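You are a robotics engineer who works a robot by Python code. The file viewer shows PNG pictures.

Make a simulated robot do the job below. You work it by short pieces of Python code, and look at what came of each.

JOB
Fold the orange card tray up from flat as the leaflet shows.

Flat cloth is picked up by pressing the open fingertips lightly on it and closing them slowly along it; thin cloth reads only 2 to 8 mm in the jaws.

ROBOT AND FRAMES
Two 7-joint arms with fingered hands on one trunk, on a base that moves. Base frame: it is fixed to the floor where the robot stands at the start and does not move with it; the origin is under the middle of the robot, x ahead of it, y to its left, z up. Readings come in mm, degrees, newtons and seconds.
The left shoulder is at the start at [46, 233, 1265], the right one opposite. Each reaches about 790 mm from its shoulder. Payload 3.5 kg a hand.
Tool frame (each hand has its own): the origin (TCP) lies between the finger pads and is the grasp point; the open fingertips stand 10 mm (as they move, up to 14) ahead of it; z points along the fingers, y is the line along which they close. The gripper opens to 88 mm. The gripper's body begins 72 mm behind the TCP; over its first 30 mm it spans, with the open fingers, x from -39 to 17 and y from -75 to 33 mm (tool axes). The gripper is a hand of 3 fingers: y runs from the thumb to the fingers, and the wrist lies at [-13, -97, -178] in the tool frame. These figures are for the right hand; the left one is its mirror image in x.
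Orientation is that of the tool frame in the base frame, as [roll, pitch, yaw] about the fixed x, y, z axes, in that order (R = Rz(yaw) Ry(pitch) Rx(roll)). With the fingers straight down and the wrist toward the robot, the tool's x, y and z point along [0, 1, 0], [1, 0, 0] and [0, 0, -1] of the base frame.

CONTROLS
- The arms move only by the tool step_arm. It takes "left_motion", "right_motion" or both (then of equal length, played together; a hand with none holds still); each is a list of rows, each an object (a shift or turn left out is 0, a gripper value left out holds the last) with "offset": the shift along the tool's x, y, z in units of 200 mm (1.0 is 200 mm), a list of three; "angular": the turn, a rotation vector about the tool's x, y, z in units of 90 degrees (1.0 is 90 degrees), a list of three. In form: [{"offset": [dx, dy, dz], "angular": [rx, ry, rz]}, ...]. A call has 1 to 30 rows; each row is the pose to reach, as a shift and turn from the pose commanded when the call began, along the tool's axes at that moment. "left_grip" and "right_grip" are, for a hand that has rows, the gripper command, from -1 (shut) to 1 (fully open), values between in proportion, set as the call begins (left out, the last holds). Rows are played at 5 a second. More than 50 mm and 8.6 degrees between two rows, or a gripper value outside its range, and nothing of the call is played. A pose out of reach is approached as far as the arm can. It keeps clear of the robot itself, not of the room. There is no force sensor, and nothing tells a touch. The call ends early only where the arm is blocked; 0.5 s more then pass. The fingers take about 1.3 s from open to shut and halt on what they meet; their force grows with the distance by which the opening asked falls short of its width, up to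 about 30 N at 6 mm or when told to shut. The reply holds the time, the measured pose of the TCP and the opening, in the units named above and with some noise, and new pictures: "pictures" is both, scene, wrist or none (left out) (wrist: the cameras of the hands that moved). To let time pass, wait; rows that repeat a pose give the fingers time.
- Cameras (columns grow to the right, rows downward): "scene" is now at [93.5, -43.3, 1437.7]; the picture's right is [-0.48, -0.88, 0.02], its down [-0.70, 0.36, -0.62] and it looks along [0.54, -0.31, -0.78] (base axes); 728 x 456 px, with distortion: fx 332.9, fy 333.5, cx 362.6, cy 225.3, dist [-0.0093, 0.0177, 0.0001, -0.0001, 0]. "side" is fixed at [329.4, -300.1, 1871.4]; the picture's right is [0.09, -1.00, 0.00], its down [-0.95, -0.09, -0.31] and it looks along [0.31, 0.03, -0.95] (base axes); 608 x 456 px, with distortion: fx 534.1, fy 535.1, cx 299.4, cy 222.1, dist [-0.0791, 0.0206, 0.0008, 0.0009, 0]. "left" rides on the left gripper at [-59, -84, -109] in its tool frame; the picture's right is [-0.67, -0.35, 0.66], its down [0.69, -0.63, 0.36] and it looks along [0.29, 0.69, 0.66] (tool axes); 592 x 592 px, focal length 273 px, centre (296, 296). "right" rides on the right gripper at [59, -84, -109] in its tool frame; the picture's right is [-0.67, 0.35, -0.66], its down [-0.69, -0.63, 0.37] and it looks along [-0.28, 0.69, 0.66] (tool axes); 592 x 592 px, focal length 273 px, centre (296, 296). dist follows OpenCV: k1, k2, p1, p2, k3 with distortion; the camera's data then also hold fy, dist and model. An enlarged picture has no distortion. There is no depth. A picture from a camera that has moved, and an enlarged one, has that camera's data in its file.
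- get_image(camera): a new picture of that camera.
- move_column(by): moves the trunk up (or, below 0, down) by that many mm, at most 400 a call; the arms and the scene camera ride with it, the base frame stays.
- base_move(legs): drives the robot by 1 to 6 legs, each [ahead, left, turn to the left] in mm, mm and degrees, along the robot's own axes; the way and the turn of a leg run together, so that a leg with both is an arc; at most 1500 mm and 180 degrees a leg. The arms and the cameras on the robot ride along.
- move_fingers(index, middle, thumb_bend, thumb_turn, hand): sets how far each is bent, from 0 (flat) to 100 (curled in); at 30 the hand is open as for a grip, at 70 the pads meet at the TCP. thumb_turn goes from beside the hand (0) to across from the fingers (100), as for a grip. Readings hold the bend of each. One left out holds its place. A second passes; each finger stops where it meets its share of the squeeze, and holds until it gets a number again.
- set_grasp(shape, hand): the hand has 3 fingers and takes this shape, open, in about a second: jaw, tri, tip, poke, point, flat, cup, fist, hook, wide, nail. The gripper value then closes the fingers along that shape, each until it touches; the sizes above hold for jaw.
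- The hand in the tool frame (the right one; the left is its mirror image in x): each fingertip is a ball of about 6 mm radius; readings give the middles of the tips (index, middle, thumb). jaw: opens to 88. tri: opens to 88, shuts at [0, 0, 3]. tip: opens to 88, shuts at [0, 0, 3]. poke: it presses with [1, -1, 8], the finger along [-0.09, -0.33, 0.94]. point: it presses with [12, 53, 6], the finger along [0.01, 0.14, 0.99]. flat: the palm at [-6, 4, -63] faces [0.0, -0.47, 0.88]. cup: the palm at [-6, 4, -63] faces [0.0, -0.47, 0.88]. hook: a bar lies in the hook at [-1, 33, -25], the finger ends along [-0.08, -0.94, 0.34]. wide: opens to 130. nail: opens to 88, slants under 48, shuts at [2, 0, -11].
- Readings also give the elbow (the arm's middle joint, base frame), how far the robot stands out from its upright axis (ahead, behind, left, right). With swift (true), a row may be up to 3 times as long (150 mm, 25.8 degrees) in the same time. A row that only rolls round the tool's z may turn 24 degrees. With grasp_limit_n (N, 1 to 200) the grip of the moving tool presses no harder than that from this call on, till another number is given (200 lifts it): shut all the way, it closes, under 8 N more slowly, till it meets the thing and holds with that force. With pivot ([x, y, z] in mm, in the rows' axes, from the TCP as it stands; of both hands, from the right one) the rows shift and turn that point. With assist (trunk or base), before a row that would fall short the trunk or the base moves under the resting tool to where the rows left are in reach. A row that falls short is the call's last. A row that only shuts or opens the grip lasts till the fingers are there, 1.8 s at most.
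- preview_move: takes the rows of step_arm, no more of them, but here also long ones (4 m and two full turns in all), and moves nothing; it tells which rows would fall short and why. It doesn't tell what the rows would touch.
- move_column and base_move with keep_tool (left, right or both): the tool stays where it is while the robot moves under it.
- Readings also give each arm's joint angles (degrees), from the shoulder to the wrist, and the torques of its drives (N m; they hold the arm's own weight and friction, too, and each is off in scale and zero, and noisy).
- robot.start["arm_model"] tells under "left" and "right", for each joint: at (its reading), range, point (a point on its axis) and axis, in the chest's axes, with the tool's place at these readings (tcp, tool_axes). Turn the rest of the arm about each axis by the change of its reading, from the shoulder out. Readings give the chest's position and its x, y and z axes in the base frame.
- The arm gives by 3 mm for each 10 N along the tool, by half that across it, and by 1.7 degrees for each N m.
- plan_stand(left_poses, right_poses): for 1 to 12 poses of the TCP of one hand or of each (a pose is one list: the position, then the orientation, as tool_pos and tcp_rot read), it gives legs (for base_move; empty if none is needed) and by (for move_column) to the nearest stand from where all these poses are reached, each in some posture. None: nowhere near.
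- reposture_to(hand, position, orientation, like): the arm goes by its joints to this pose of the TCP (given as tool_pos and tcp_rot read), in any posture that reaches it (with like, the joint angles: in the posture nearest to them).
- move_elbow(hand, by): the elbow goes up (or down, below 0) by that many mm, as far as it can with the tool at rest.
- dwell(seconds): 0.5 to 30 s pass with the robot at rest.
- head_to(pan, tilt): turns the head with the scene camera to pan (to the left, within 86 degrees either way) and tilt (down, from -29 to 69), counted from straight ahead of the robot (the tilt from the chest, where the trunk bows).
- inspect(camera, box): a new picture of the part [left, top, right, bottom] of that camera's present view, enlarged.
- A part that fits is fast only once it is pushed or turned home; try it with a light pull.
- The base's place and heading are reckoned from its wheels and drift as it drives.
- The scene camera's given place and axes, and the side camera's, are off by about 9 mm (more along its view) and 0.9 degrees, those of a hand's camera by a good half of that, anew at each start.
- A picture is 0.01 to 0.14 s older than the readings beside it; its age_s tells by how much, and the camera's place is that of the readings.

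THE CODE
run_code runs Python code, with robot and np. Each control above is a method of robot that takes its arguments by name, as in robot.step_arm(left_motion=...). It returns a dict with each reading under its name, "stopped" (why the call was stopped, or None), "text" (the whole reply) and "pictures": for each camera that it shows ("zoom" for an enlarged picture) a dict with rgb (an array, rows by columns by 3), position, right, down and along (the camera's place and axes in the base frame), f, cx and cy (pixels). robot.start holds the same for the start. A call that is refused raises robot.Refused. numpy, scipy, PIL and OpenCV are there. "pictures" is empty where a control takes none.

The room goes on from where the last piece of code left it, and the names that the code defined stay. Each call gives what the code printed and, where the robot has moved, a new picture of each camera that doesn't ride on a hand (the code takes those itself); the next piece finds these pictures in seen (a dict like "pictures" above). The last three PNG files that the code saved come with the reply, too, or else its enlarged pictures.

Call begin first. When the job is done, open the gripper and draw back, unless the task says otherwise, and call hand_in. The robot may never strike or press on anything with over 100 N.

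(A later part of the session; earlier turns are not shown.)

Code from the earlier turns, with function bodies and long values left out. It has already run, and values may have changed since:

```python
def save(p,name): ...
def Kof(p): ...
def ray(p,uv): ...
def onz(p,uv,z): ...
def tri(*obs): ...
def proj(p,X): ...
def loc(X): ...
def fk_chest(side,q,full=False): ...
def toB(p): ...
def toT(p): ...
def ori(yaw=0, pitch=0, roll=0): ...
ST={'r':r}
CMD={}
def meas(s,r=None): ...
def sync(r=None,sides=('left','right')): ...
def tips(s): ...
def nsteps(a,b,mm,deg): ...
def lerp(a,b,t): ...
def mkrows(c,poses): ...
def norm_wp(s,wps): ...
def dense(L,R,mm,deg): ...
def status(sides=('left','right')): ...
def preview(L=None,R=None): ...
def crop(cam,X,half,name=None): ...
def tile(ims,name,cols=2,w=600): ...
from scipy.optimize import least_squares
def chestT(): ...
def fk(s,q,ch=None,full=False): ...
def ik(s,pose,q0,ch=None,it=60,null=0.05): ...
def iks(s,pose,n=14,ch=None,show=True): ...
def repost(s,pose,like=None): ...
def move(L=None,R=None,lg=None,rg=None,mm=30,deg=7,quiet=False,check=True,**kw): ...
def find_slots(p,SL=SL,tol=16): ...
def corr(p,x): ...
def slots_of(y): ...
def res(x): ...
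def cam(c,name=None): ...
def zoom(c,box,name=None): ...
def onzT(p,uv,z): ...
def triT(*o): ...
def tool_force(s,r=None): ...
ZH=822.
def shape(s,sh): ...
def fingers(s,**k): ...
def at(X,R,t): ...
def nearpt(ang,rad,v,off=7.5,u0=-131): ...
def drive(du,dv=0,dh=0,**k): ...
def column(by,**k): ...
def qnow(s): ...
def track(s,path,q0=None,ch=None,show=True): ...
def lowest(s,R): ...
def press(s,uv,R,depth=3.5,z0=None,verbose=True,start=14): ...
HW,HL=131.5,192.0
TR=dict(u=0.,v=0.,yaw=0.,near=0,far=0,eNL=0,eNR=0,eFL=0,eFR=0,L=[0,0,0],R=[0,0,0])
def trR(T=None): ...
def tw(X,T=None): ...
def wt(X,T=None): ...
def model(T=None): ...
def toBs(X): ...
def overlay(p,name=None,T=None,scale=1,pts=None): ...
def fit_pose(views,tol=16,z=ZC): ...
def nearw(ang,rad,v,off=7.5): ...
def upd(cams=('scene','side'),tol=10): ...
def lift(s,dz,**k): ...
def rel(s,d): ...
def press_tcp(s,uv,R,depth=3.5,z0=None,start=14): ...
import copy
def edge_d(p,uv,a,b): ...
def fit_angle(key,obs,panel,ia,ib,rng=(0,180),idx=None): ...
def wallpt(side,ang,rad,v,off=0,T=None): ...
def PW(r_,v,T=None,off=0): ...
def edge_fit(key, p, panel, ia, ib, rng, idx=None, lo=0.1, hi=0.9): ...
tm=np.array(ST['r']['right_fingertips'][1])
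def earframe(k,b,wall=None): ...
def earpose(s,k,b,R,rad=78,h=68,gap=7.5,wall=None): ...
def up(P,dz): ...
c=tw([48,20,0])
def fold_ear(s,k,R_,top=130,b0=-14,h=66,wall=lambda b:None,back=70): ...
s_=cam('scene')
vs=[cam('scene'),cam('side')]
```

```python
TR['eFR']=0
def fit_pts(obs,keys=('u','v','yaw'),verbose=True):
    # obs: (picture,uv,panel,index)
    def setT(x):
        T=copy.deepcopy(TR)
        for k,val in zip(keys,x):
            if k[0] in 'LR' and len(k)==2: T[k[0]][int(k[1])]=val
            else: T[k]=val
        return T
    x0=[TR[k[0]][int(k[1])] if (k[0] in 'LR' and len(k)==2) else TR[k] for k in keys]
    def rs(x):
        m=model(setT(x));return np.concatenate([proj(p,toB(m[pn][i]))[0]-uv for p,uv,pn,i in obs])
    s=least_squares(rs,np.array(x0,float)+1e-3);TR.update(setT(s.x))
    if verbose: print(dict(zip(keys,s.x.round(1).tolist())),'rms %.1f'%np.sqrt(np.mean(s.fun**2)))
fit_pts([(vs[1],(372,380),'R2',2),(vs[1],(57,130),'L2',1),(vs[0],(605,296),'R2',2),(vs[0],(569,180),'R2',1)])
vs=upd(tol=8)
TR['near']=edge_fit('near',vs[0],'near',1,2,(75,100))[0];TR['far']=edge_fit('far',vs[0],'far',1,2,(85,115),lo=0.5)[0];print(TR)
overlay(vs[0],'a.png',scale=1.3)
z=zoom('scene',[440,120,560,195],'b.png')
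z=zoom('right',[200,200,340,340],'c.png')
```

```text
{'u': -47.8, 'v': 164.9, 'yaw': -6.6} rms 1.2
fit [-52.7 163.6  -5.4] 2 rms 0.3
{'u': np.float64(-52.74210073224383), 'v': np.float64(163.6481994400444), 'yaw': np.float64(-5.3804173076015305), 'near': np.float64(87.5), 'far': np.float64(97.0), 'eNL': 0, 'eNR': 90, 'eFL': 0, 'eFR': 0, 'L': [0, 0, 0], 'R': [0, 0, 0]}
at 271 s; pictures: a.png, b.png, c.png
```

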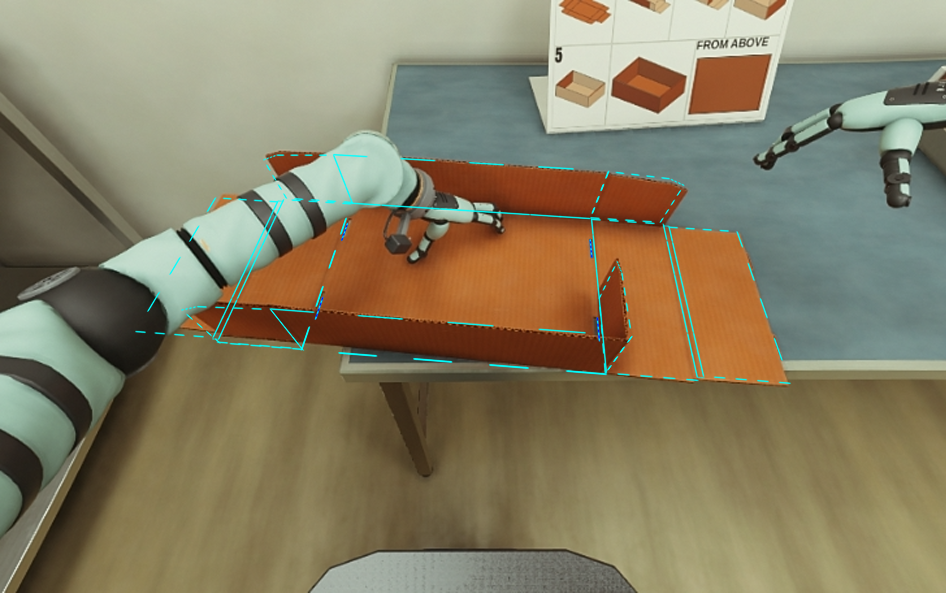

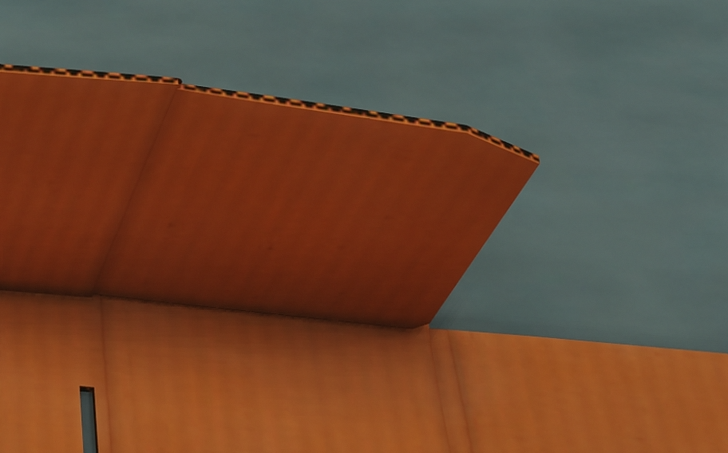

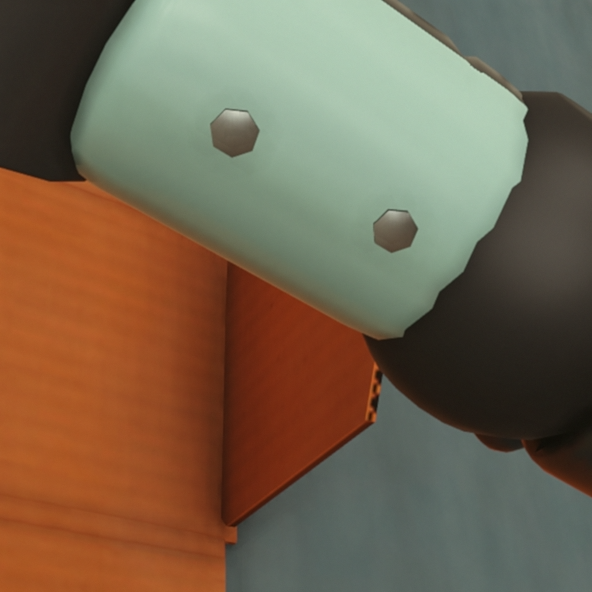

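```python
def model_edges(T):
    m=model(T);E=[]
    for pn,i,j in (('near',1,2),('far',1,2),('R2',1,2),('R2',0,1),('R2',2,3),('R0',2,3),('L2',0,1),('L2',2,3),('L0',2,3)): E.append((pn,i,j))
    return E
Zs=zoom('side',[230,190,420,400]);Zt=zoom('side',[0,100,200,300])
fit_pts([(vs[1],(372,380),'R2',2),(vs[1],(57,130),'L2',1),(vs[0],(605,296),'R2',2),(vs[0],(569,180),'R2',1),(vs[0],(466,286),'floor',2)])
s_=vs[0]
TR['near']=edge_fit('near',s_,'near',1,2,(75,100))[0];TR['far']=edge_fit('far',s_,'far',1,2,(85,115),lo=0.5)[0];print(TR)
print(tips('left'),ST['r']['left_joint torques'],meas('left')[0]-CMD['left'][0])
print(wt(tips('left')))
tf=np.mean(ST['r']['right_fingertips'][:2],axis=0);R_=ori(30)
vv=-120
def unbend(top):
    P0=at(wallpt('far',112,82,vv,-9),R_,tf)
    move(R=[up(P0,70),P0],quiet=True,mm=25)
    move(R=[at(wallpt('far',a,82,vv,-9),R_,tf) for a in np.linspace(100,top,5)],mm=9)
    overlay(cam('scene'),'a.png',scale=1.3)
    ST['r']=robot.dwell(seconds=1.0)
    move(R=[at(wallpt('far',a,82,vv,-9),R_,tf) for a in (70,90,108)]+[up(P0,70)],mm=18,quiet=True)
unbend(53)
move(R=([-60,-220,1000],ori(50)),quiet=True)
vs=[cam('scene'),cam('side')]
print(edge_fit('near',vs[0],'near',1,2,(75,100)),edge_fit('far',vs[0],'far',1,2,(70,105),lo=0.5))
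overlay(vs[0],'b.png',scale=1.3);overlay(vs[1],'c.png',scale=1.5);
```

```text
{'u': -47.7, 'v': 163.7, 'yaw': -6.6} rms 1.3
{'u': np.float64(-47.74870035247238), 'v': np.float64(163.66665499053292), 'yaw': np.float64(-6.56563475230302), 'near': np.float64(84.5), 'far': np.float64(99.0), 'eNL': 0, 'eNR': 90, 'eFL': 0, 'eFR': 0, 'L': [0, 0, 0], 'R': [0, 0, 0]}
[[ 31.6 106.  828.7]
 [ 46.2 111.3 827.6]
 [-22.6 237.  829.6]] [7.22, 6.34, 1.0, 0.2, -0.8, -0.83, 0.09] [ 0.6 -0.4  4.7]
[[ 85.5 -48.2 828.7]
 [ 99.3 -41.2 827.6]
 [ 16.6  75.7 829.6]]
right pos [ 62.7  -2.5 895.9] err [-1.4  1.1  0.7] aerr 0.1 open 128.9 bend [22.0, 31.0, 0.0, 14.0] q [ 69  46 -55  76  84 -64  29] elb [-253.9 -223.2 1077.4]
(np.float64(84.75), 64.7) (np.float64(70.0), 61.4)
at 282 s; pictures: scene, side, a.png, b.png, c.png
```

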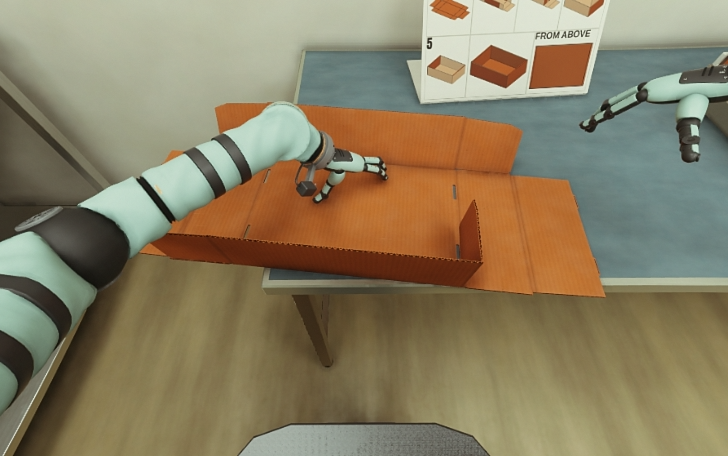

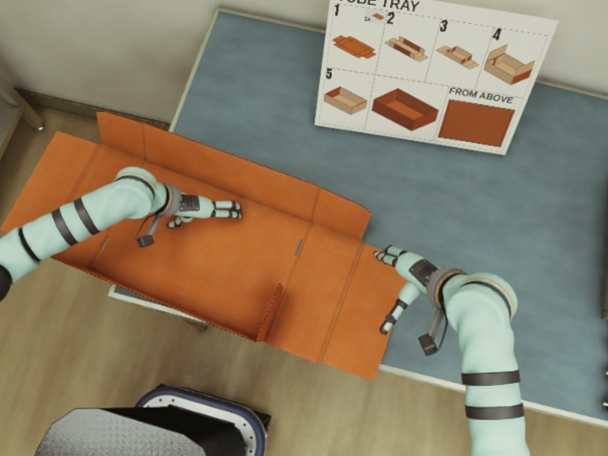

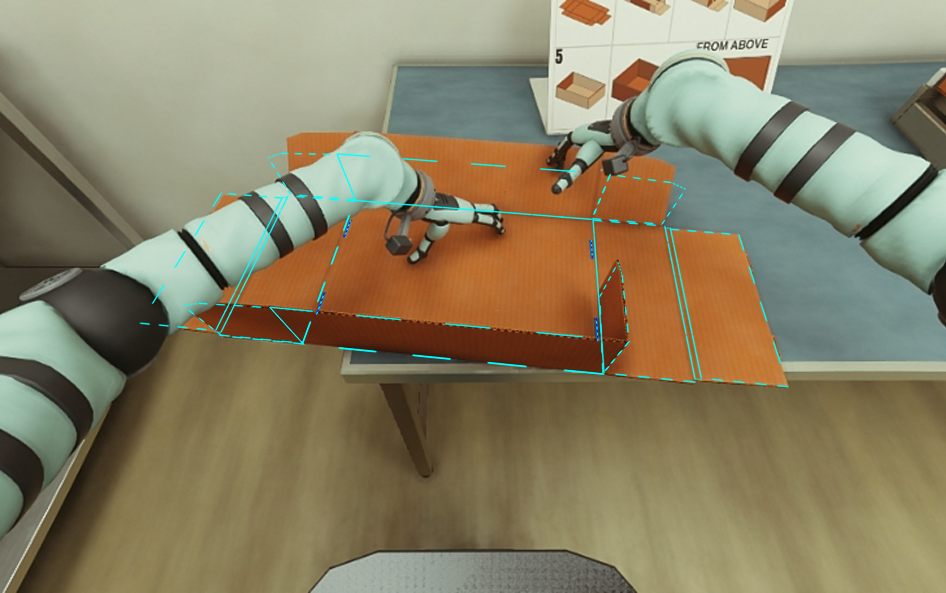

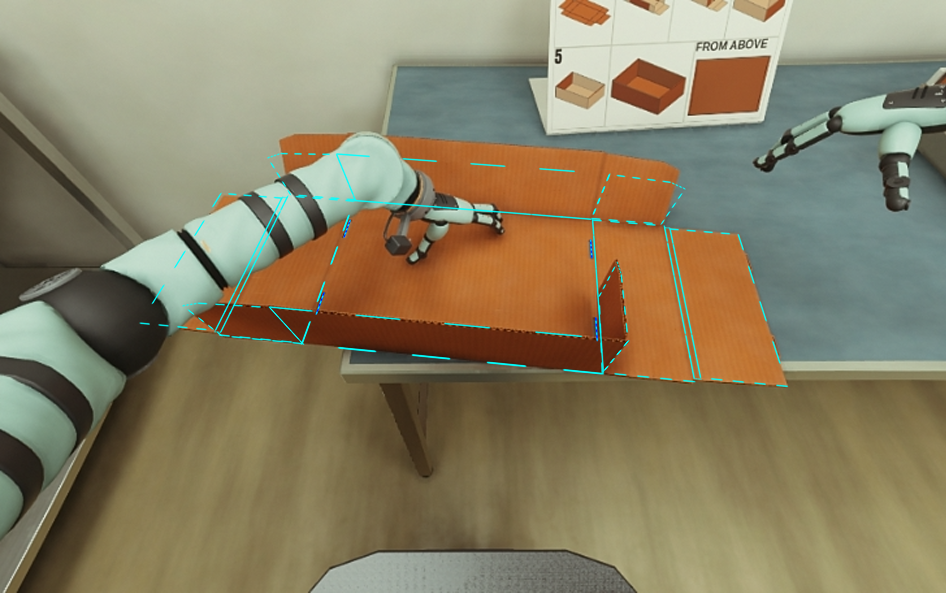

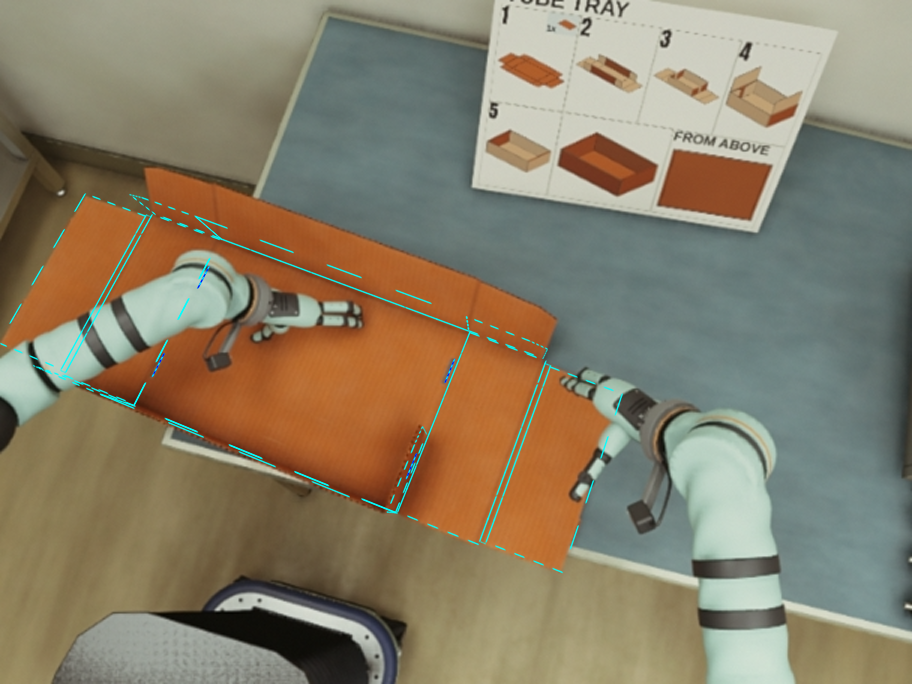

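```python
TR['far']=edge_fit('far',vs[0],'far',1,2,(55,80),lo=0.5)[0];print(TR['far'])
lift('left',22,quiet=True)
c=tw([-5,-30,0]);press_tcp('left',c[:2],ori(-80),depth=7.5)
def peg_wall(s,side,ang,rad,v,R,gap=7.5):
    T=np.array(ST['r'][s+'_fingertips'][:2]);c=T.mean(0)
    n=wallpt(side,ang,rad,v,1)-wallpt(side,ang,rad,v,0)
    sup=max(((T-c)@R.T)@(-n))
    return at(wallpt(side,ang,rad,v,gap+sup),R,c)
R_=ori(25);vv=-170
def bend_far(top,start):
    P0=peg_wall('right','far',start,84,vv,R_)
    move(R=[up(P0,70),P0],quiet=True,mm=25)
    move(R=[peg_wall('right','far',a,84,vv,R_) for a in np.linspace(start+10,top,6)],mm=9)
    s_=cam('scene');print('held at',edge_fit('far',s_,'far',1,2,(top-10,top+10),lo=0.1,hi=0.9))
    ST['r']=robot.dwell(seconds=1.0)
    P1=peg_wall('right','far',76,84,vv,R_)
    move(R=[peg_wall('right','far',a,84,vv,R_) for a in (108,90)]+[P1,up(P1,70)],mm=18,quiet=True)
track('right',[up(peg_wall('right','far',56,84,vv,R_),70),peg_wall('right','far',56,84,vv,R_)])
bend_far(124,56)
vs=[cam('scene'),cam('side')]
TR['far']=edge_fit('far',vs[0],'far',1,2,(70,105),lo=0.1)[0];print(TR['far'],edge_fit('far',vs[1],'far',1,2,(70,100),lo=0.1))
overlay(vs[0],'b.png',scale=1.3);overlay(vs[1],'c.png',scale=1.5);
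```

```text
67.75
left press: e0 [ 1.7 -0.1 -0.5] e [0.2 1.6 4.6] tips [[-48.7, 65.4, 828.6], [-33.5, 66.8, 829.0], [-68.3, 206.4, 828.8]] dtq [-3.  -1.8 -1.9 -1.8 -0.4 -0.7 -0.1] [12.0, 14.0, 0.0, 100.0]
   [ 69. -51. 958.] [ 73  53 -54  77  91 -69  32] err 0 marg 67 [-261. -248. 1117.]
   [ 69. -51. 888.] [ 66  49 -54  74  84 -62  28] err 0 marg 70 [-266. -241. 1079.]
right pos [-25.1 -39.6 900.2] err [-1.9  1.2  1.1] aerr 0.5 open 129.7 bend [20.0, 27.0, 0.0, 14.0] q [ 61  63 -56 104  76 -65  51] elb [-310.7 -298.3 1096.5]
held at (np.float64(119.25), 80.1)
84.5 (np.float64(85.5), 54.7)
at 295 s; pictures: scene, side, b.png, c.png
```

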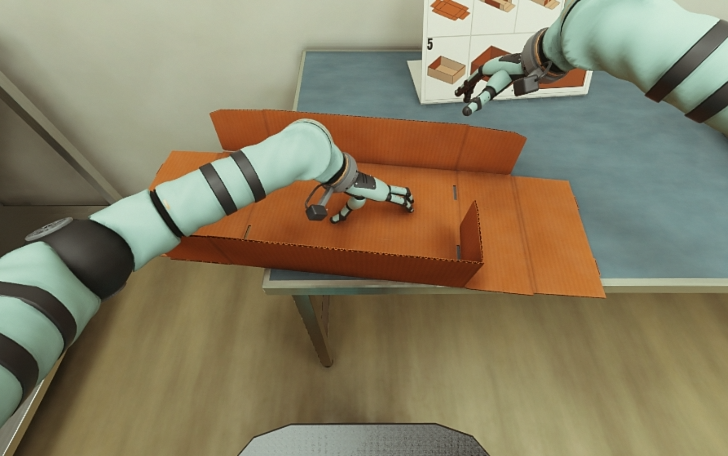

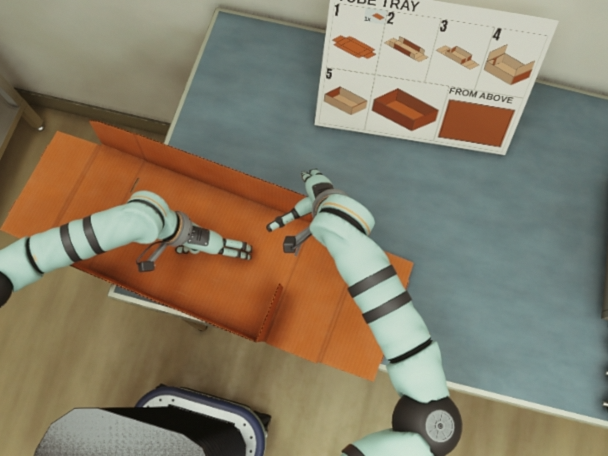

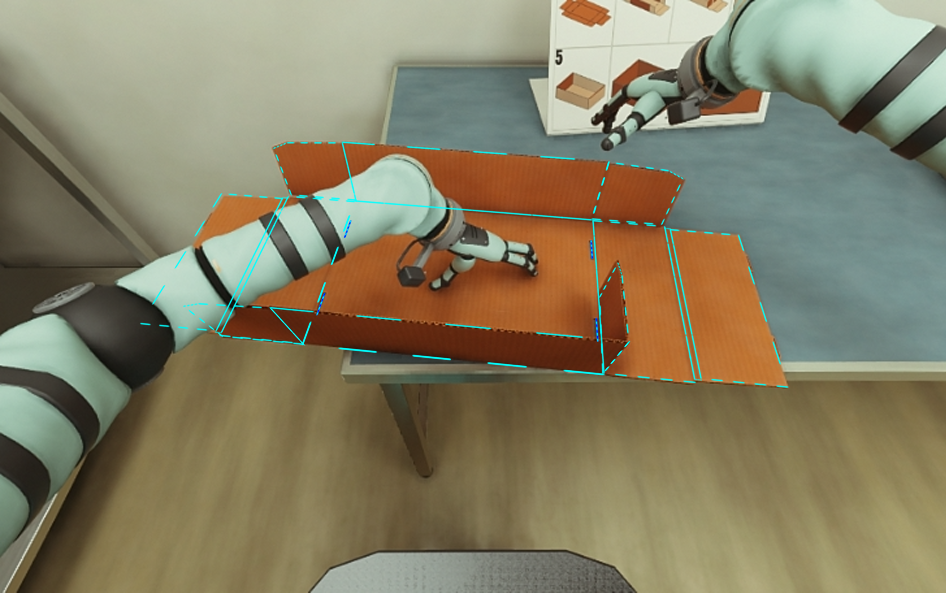

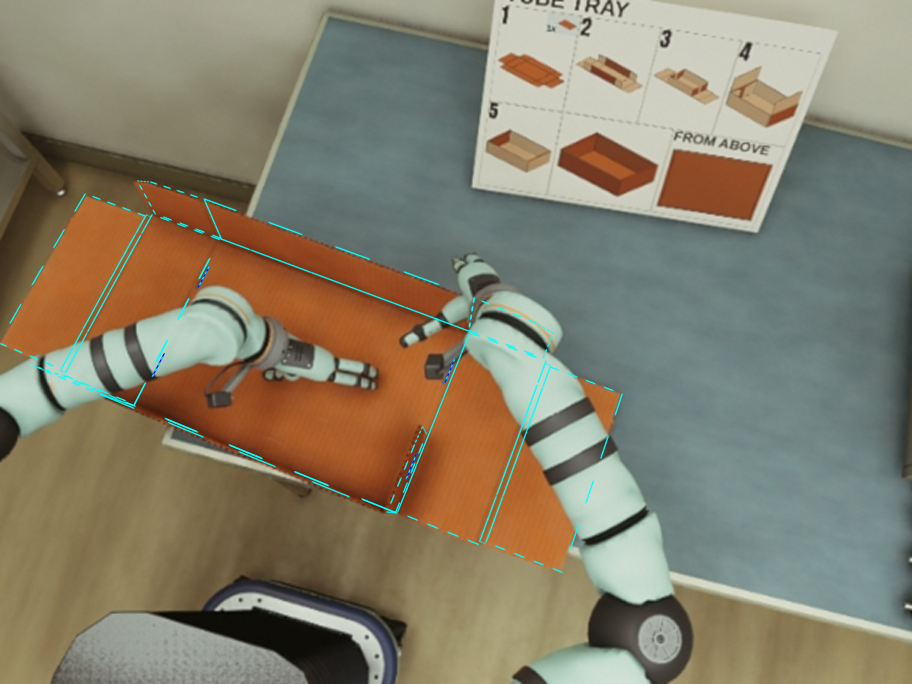

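```python
R_=ori(55);h=54
P0=earpose('right','FR',-14,R_,rad=84,h=h)
move(R=[up(P0,75),P0],quiet=True,mm=25)
move(R=[earpose('right','FR',b,R_,rad=84,h=h) for b in (0,12,24,36)],mm=8)
TR['eFR']=36
overlay(cam('scene'),'b.png',scale=1.3);overlay(cam('left'),'c.png');
```

```text
right pos [ -10.  -162.5  881.4] err [-1.2 -1.7  1.3] aerr 0.3 open 129.8 bend [19.0, 29.0, 0.0, 14.0] q [ 52  65 -42  78 119 -69 -24] elb [-336.  -314.8 1080.9]
at 300 s; pictures: scene, side, b.png, c.png
```

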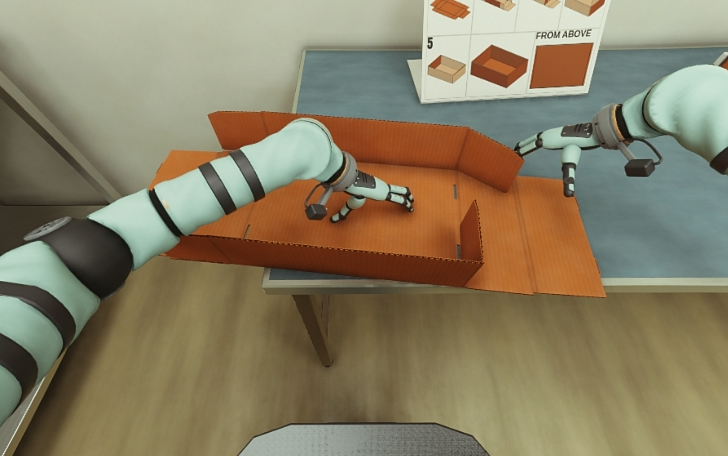

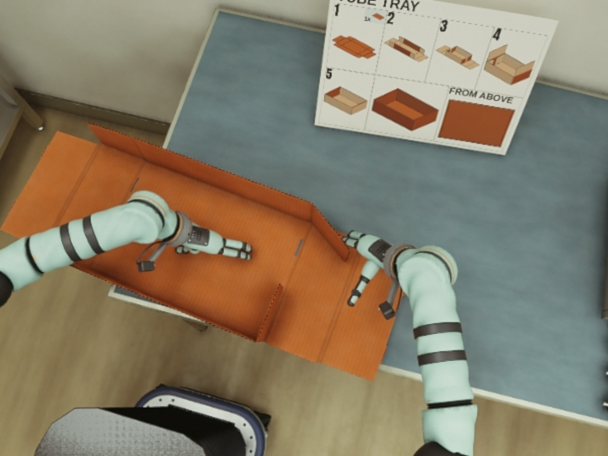

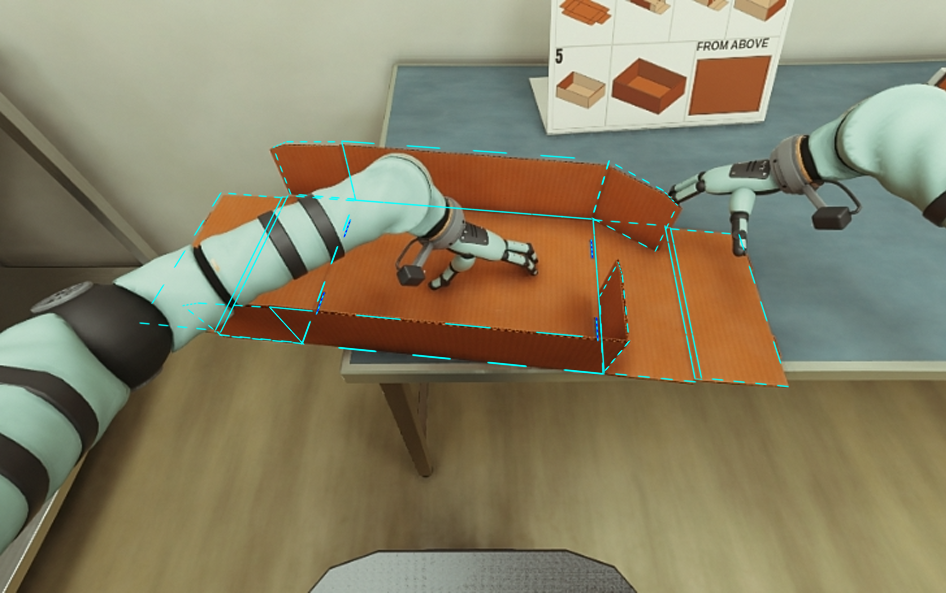

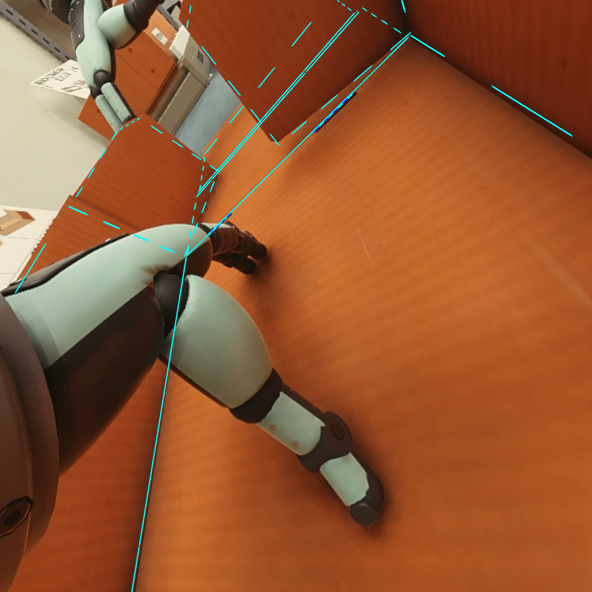

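```python
move(R=[earpose('right','FR',b,R_,rad=82,h=hh) for b,hh in ((50,56),(65,60),(80,62),(95,64),(110,64),(127,64))],mm=10)
TR['eFR']=127
overlay(cam('scene'),'a.png',scale=1.3)
ST['r']=robot.dwell(seconds=1.0)
P1=earpose('right','FR',68,R_,h=64)
move(R=[earpose('right','FR',b,R_,h=64) for b in (110,90)]+[P1,up(P1,70),([-60,-240,1000],ori(50))],mm=18,quiet=True)
TR['eFR']=88
vs=[cam('scene'),cam('side')]
Zs=zoom('side',[220,180,380,360]);overlay(Zs,'b.png',scale=1.5);overlay(cam('left'),'c.png');
```

```text
right pos [-31.2 -40.8 894.2] err [-0.9 -0.1  0.7] aerr 0.3 open 129.6 bend [20.0, 29.0, 0.0, 14.0] q [ 57  60 -49  94 102 -64   1] elb [-312.8 -294.4 1074.8]
at 310 s; pictures: scene, side, a.png, b.png, c.png
```

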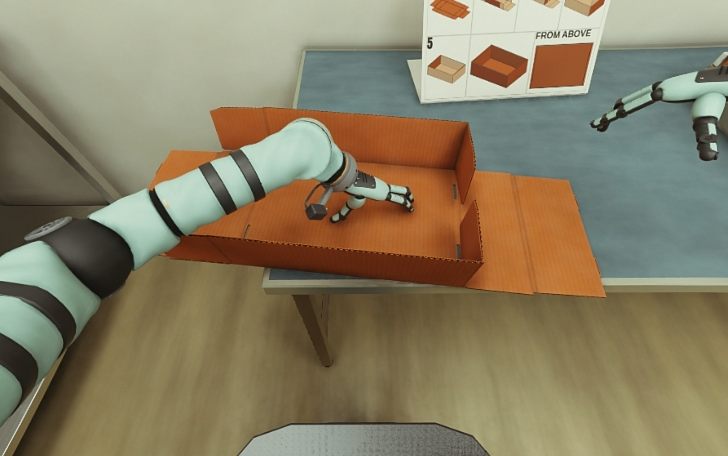

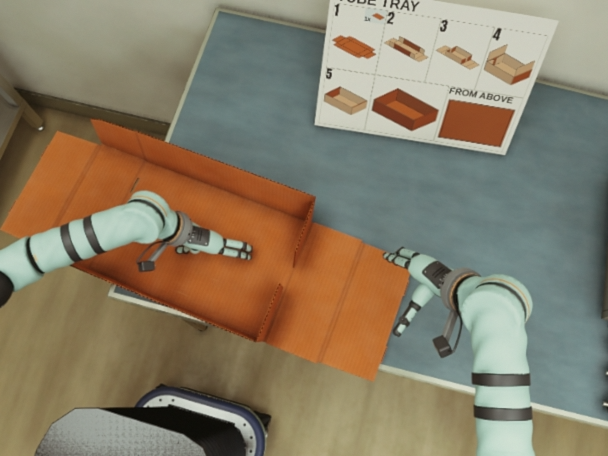

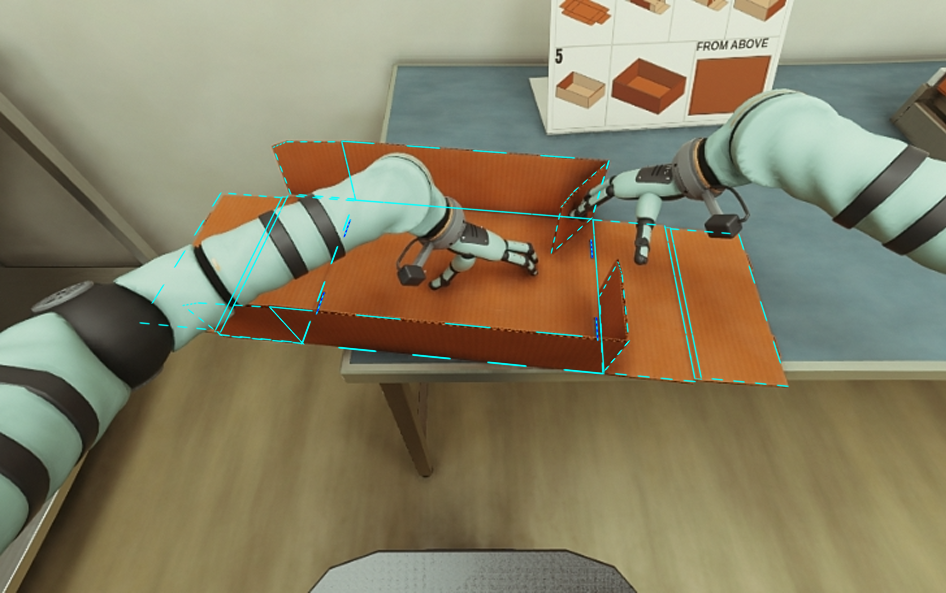

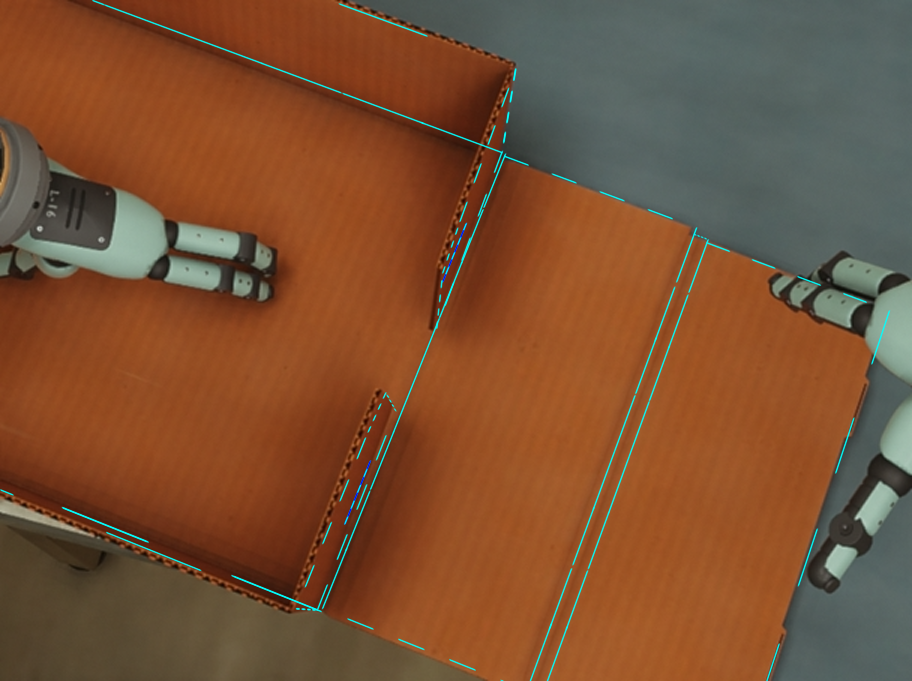

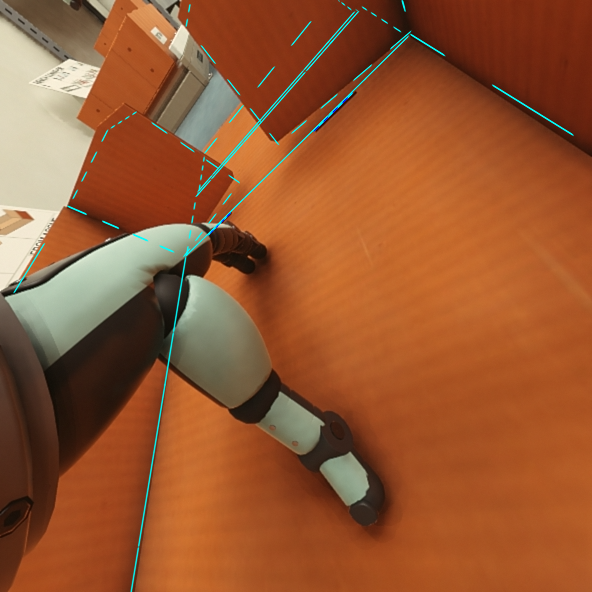

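```python
move(L=[rel('left',[0,0,130]),([-60,480,1020],ori(-45))],quiet=True)
shape('left','jaw');shape('right','wide')
fingers('left',index=28,middle=28,thumb_bend=0,thumb_turn=10)
ST['r']=robot.dwell(seconds=1.5);print(ST['r']['left_fingertips'],ST['r']['right_fingertips'])
def walls(vs):
    TR['near']=float(edge_fit('near',vs[0],'near',1,2,(70,100))[0]);TR['far']=float(edge_fit('far',vs[0],'far',1,2,(70,100))[0]);print('near',TR['near'],'far',TR['far'])
vs=[cam('scene'),cam('side')]
fit_pose(vs,8)
Zs=zoom('side',[0,100,200,300]);overlay(Zs,'b.png',scale=1.5);overlay(vs[0],'a.png',scale=1.5);
```

```text
left jaw [31.0, 30.0, 36.0, 97.0] [[-6.1, 49.7, 2.1], [8.9, 49.8, 3.6], [0.4, -51.2, 1.2]]
right wide [13.0, 15.0, 0.0, 100.0] [[5.4, 70.0, -11.7], [-8.7, 70.2, -10.7], [0.8, -70.7, -12.9]]
left [29.0, 28.0, 0.0, 62.0] [[-6.2, 52.2, 1.1], [8.7, 52.8, 3.0], [-50.0, -63.7, -20.1]]
[[-6.2, 52.2, 1.1], [8.7, 52.8, 3.0], [-86.5, -44.8, -56.5]] [[5.4, 70.0, -11.7], [-8.7, 70.2, -10.7], [0.8, -70.7, -12.9]]
fit [-49.2 165.4  -7. ] 4 rms 0.5
at 320 s; pictures: scene, side, b.png, a.png
```

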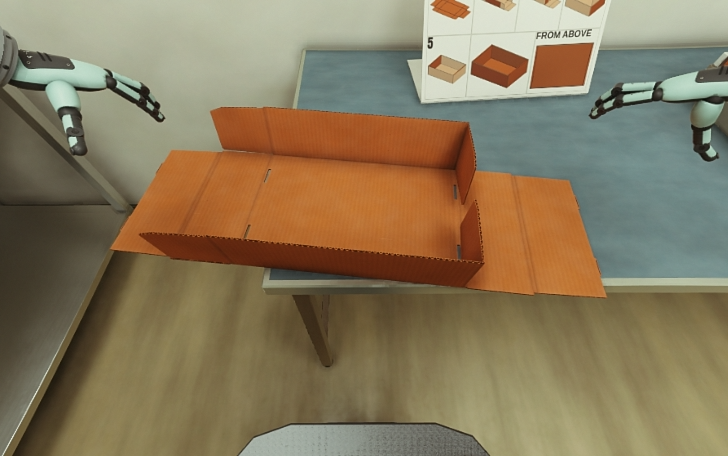

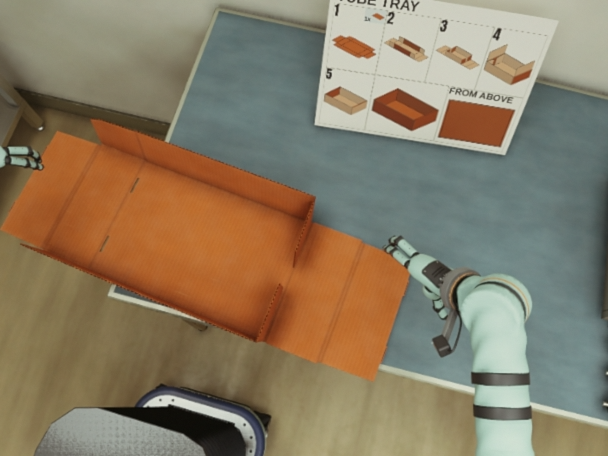

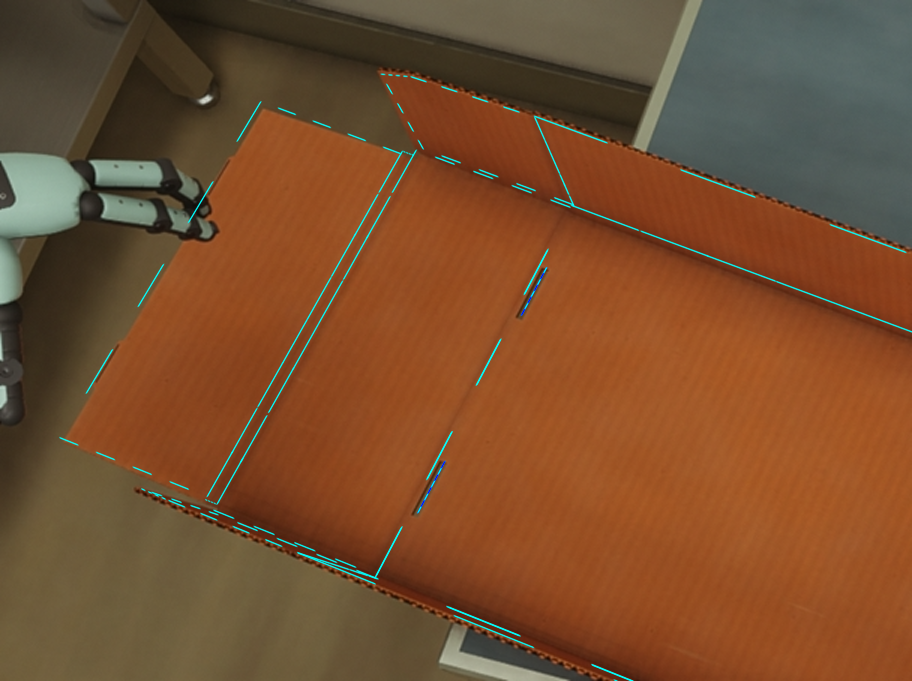

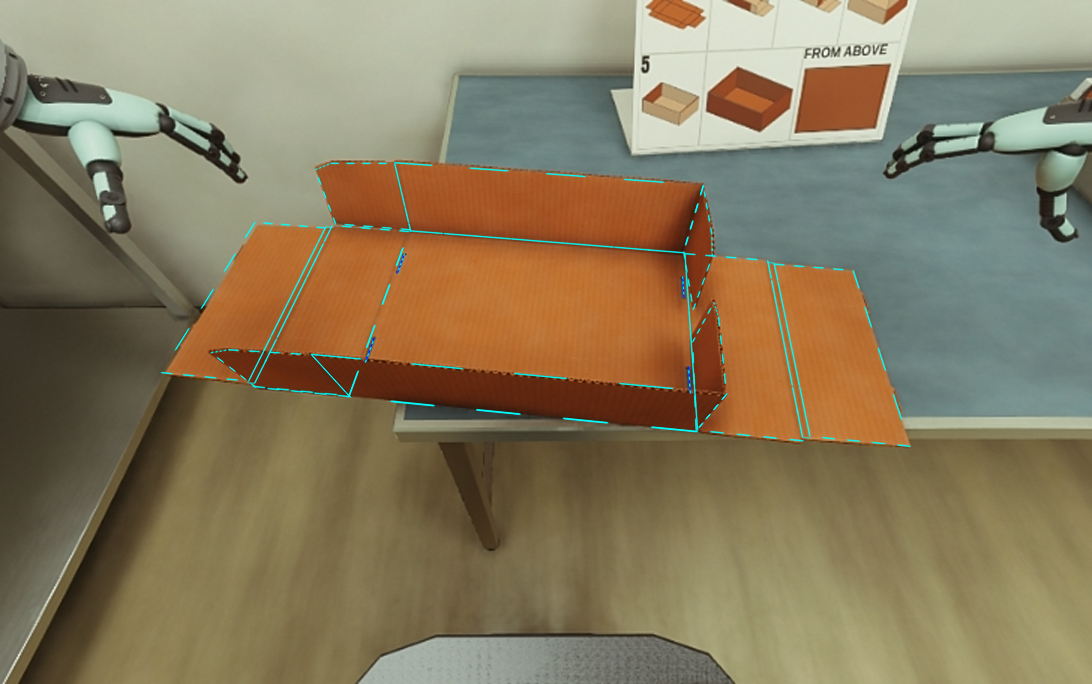

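```python
TR.update(u=-48.6,v=164.6,yaw=-6.8);walls(vs)
c=tw([0,10,0]);Rr=ori(65)
move(R=[([c[0]-20,c[1]-60,1000],Rr),([c[0],c[1],950],Rr)],quiet=True)
press_tcp('right',c[:2],Rr,depth=7)
R_=ori(-68);h=56
P0=earpose('left','NL',-14,R_,rad=82,h=h)
move(L=[up(P0,75),P0],quiet=True,mm=25)
move(L=[earpose('left','NL',b,R_,rad=82,h=h) for b in (0,12,24,36)],mm=8)
TR['eNL']=36
overlay(cam('scene'),'b.png',scale=1.3);overlay(cam('right'),'c.png');
```

```text
near 85.0 far 80.75
right press: e0 [ 0.  -1.1 -0.9] e [-1.  -0.6  3.4] tips [[-24.5, 240.1, 829.0], [-9.3, 236.6, 829.4], [-79.0, 110.2, 828.6]] dtq [-3.9 -0.9 -1.5 -1.3  0.1 -0.3 -0.1] [13.0, 14.0, 0.0, 100.0]
left pos [-132.8  486.5  883.6] err [1.9 1.3 0.3] aerr 0.3 open 127.3 bend [29.0, 29.0, 0.0, 4.0] q [ 32  84 -35 104 129 -63 -36] elb [-421.3  685.6 1119.3]
at 334 s; pictures: scene, side, b.png, c.png
```

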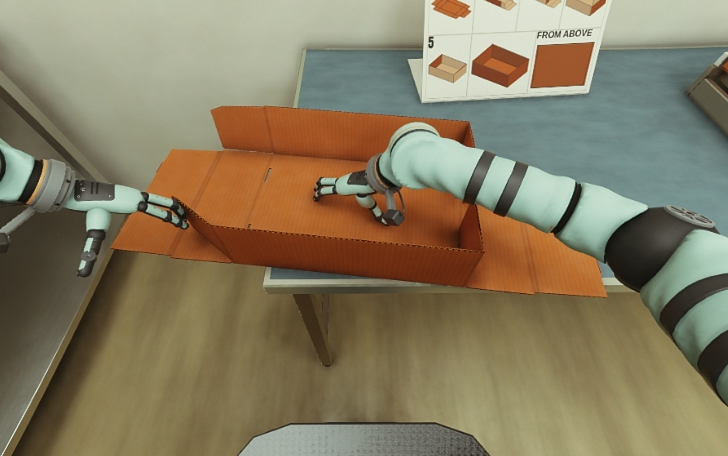

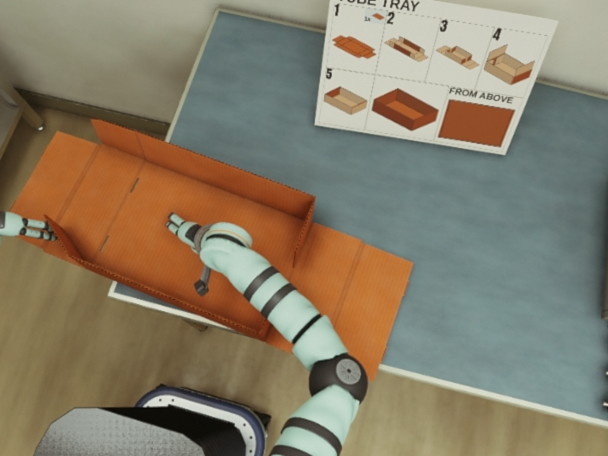

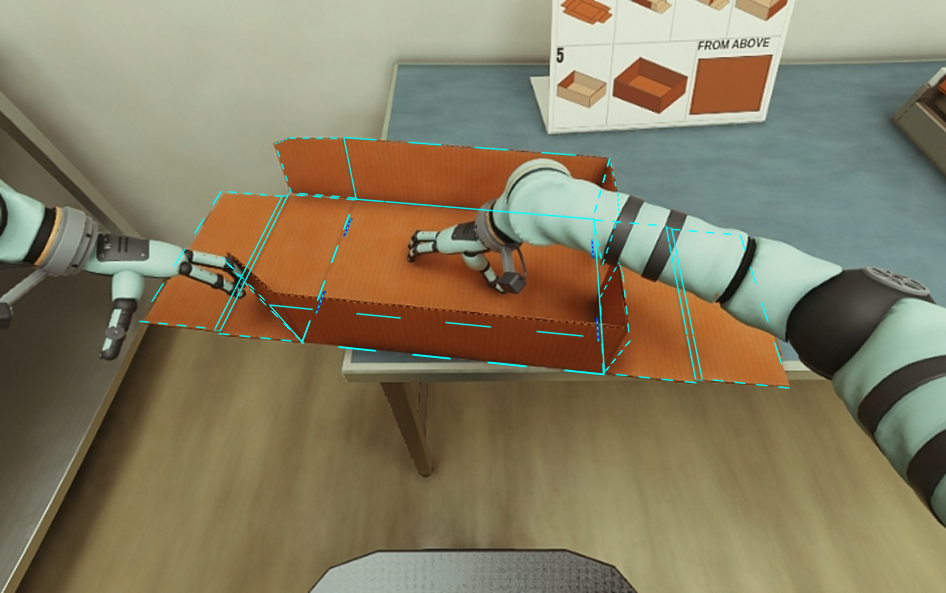

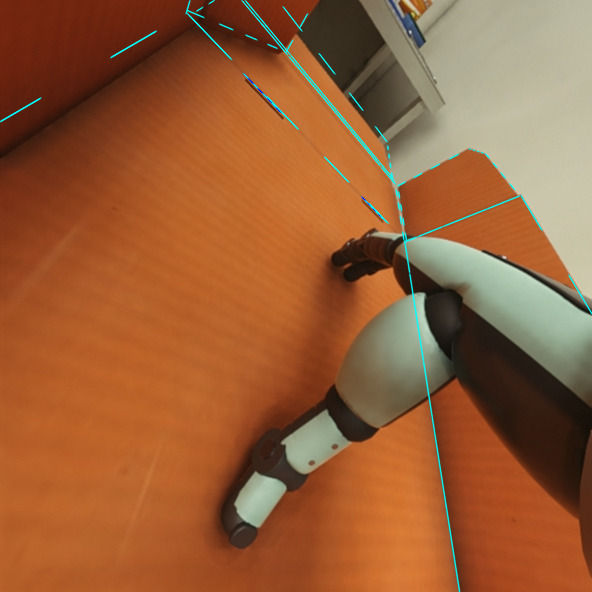

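```python
R2=ori(-88)
move(L=[earpose('left','NL',b,Rx,rad=82,h=52,wall=87) for b,Rx in ((50,ori(-72)),(65,ori(-76)),(80,ori(-82)),(95,R2),(110,R2),(126,R2))],mm=10)
TR['eNL']=126
overlay(cam('scene'),'a.png',scale=1.3)
ST['r']=robot.dwell(seconds=1.0)
P1=earpose('left','NL',68,R2,h=56)
move(L=[earpose('left','NL',b,R2,h=56) for b in (110,90)]+[P1,up(P1,80)],mm=18,quiet=True)
TR['eNL']=88
R_=ori(-45);h=58
P0=earpose('left','FL',-14,R_,rad=82,h=h)
move(L=[up(P0,75),P0],quiet=True,mm=25)
move(L=[earpose('left','FL',b,R_,rad=82,h=h,wall=84) for b in (0,12,24,36)],mm=8)
TR['eFL']=36
overlay(cam('scene'),'b.png',scale=1.3);overlay(cam('right'),'c.png');
```

```text
left pos [-91.9 375.2 879.3] err [1.4 0.7 0.3] aerr 0.3 open 125.8 bend [33.0, 24.0, 0.0, 4.0] q [ 51  63 -44  95 127 -79 -34] elb [-325.4  629.3 1069.4]
left pos [ 46.5 454.2 886.2] err [ 1. -0.  1.] aerr 0.2 open 123.4 bend [30.0, 25.0, 0.0, 4.0] q [ 61  60 -50  70 113 -63 -14] elb [-293.4  601.7 1091.6]
at 350 s; pictures: scene, side, a.png, b.png, c.png
```

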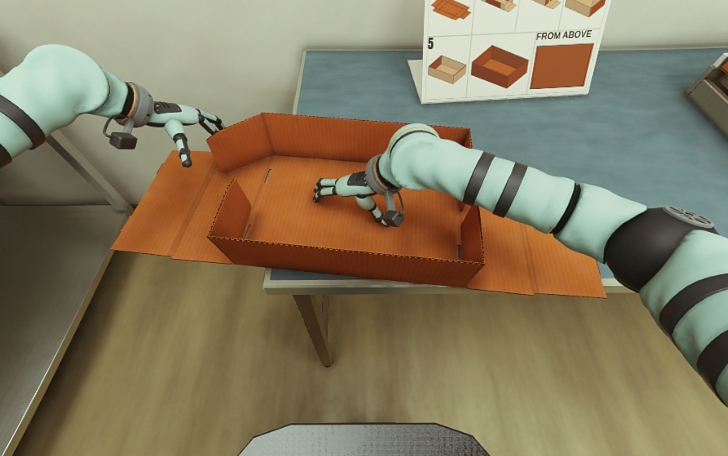

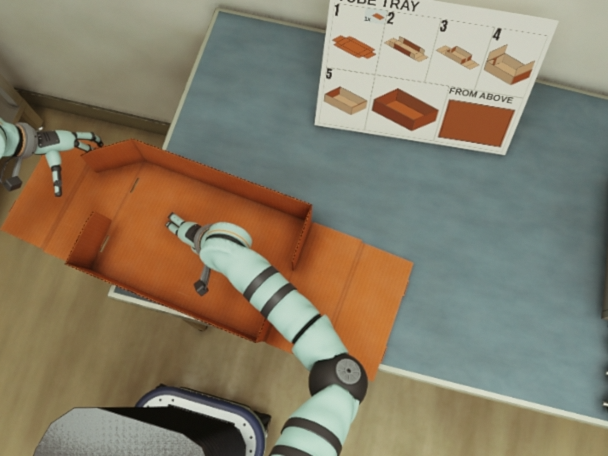

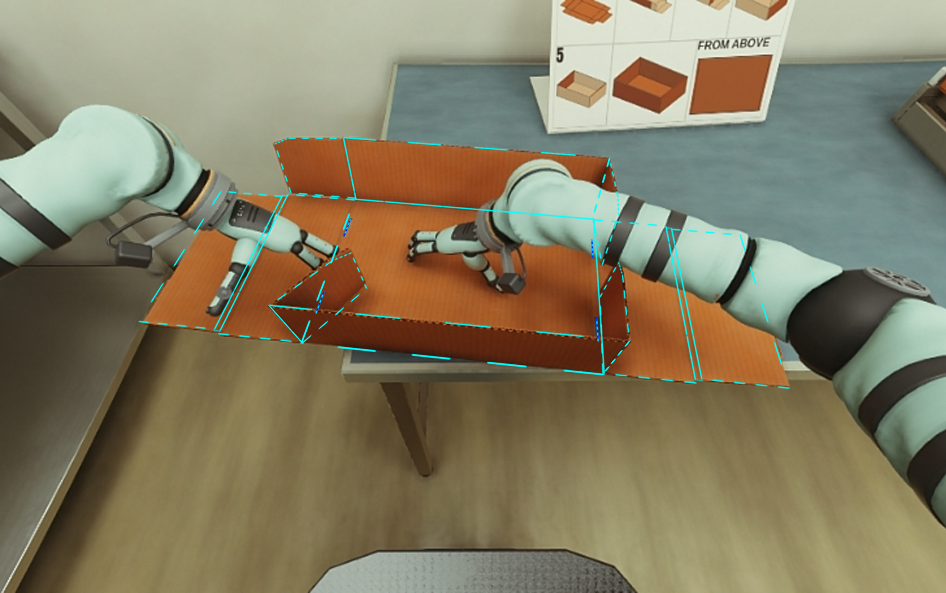

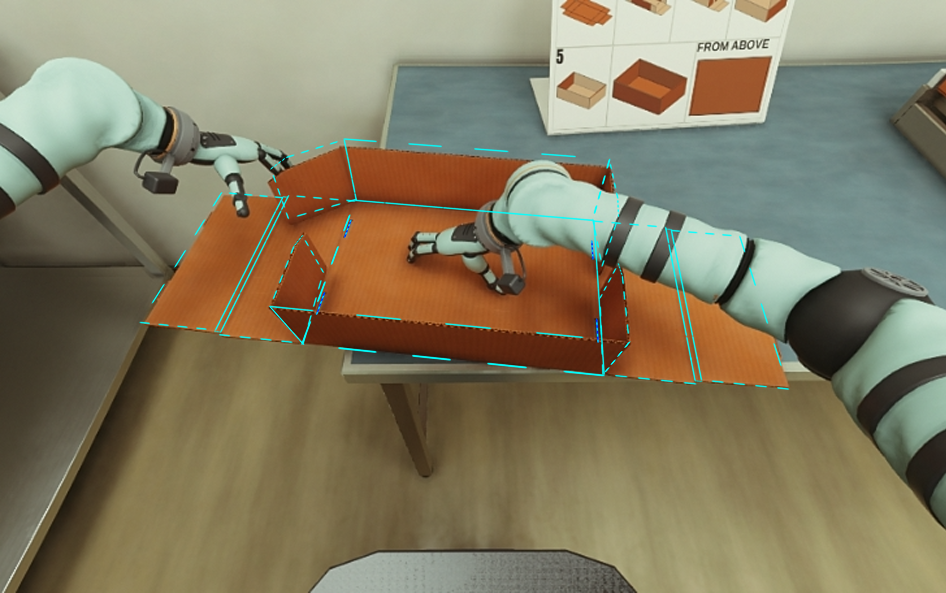

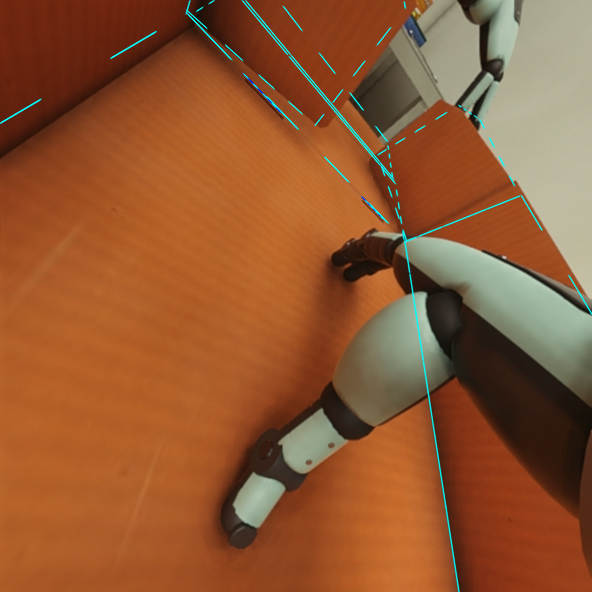

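```python
R2=ori(-72)
move(L=[earpose('left','FL',b,Rx,rad=82,h=60,wall=85) for b,Rx in ((50,ori(-52)),(65,ori(-60)),(80,ori(-68)),(95,R2),(110,R2),(127,R2))],mm=10)
ST['r']=robot.dwell(seconds=1.0)
P1=earpose('left','FL',68,R2,h=62)
move(L=[earpose('left','FL',b,R2,h=62) for b in (110,90)]+[P1,up(P1,80),([-40,560,1000],ori(-70))],mm=18,quiet=True)
TR['eFL']=88
vs=[cam('scene'),cam('side')];walls(vs)
Zs=zoom('side',[30,110,190,290]);overlay(Zs,'b.png',scale=1.5);overlay(vs[0],'a.png',scale=1.5);cam('left','c.png');
```

```text
left pos [ 18.1 357.9 891.3] err [2.3 0.1 0.4] aerr 0.4 open 123.9 bend [29.0, 25.0, 0.0, 4.0] q [ 64  52 -49  71 121 -76 -28] elb [-266.2  568.3 1073.3]
near 84.5 far 77.75
at 359 s; pictures: scene, side, b.png, a.png, c.png
```

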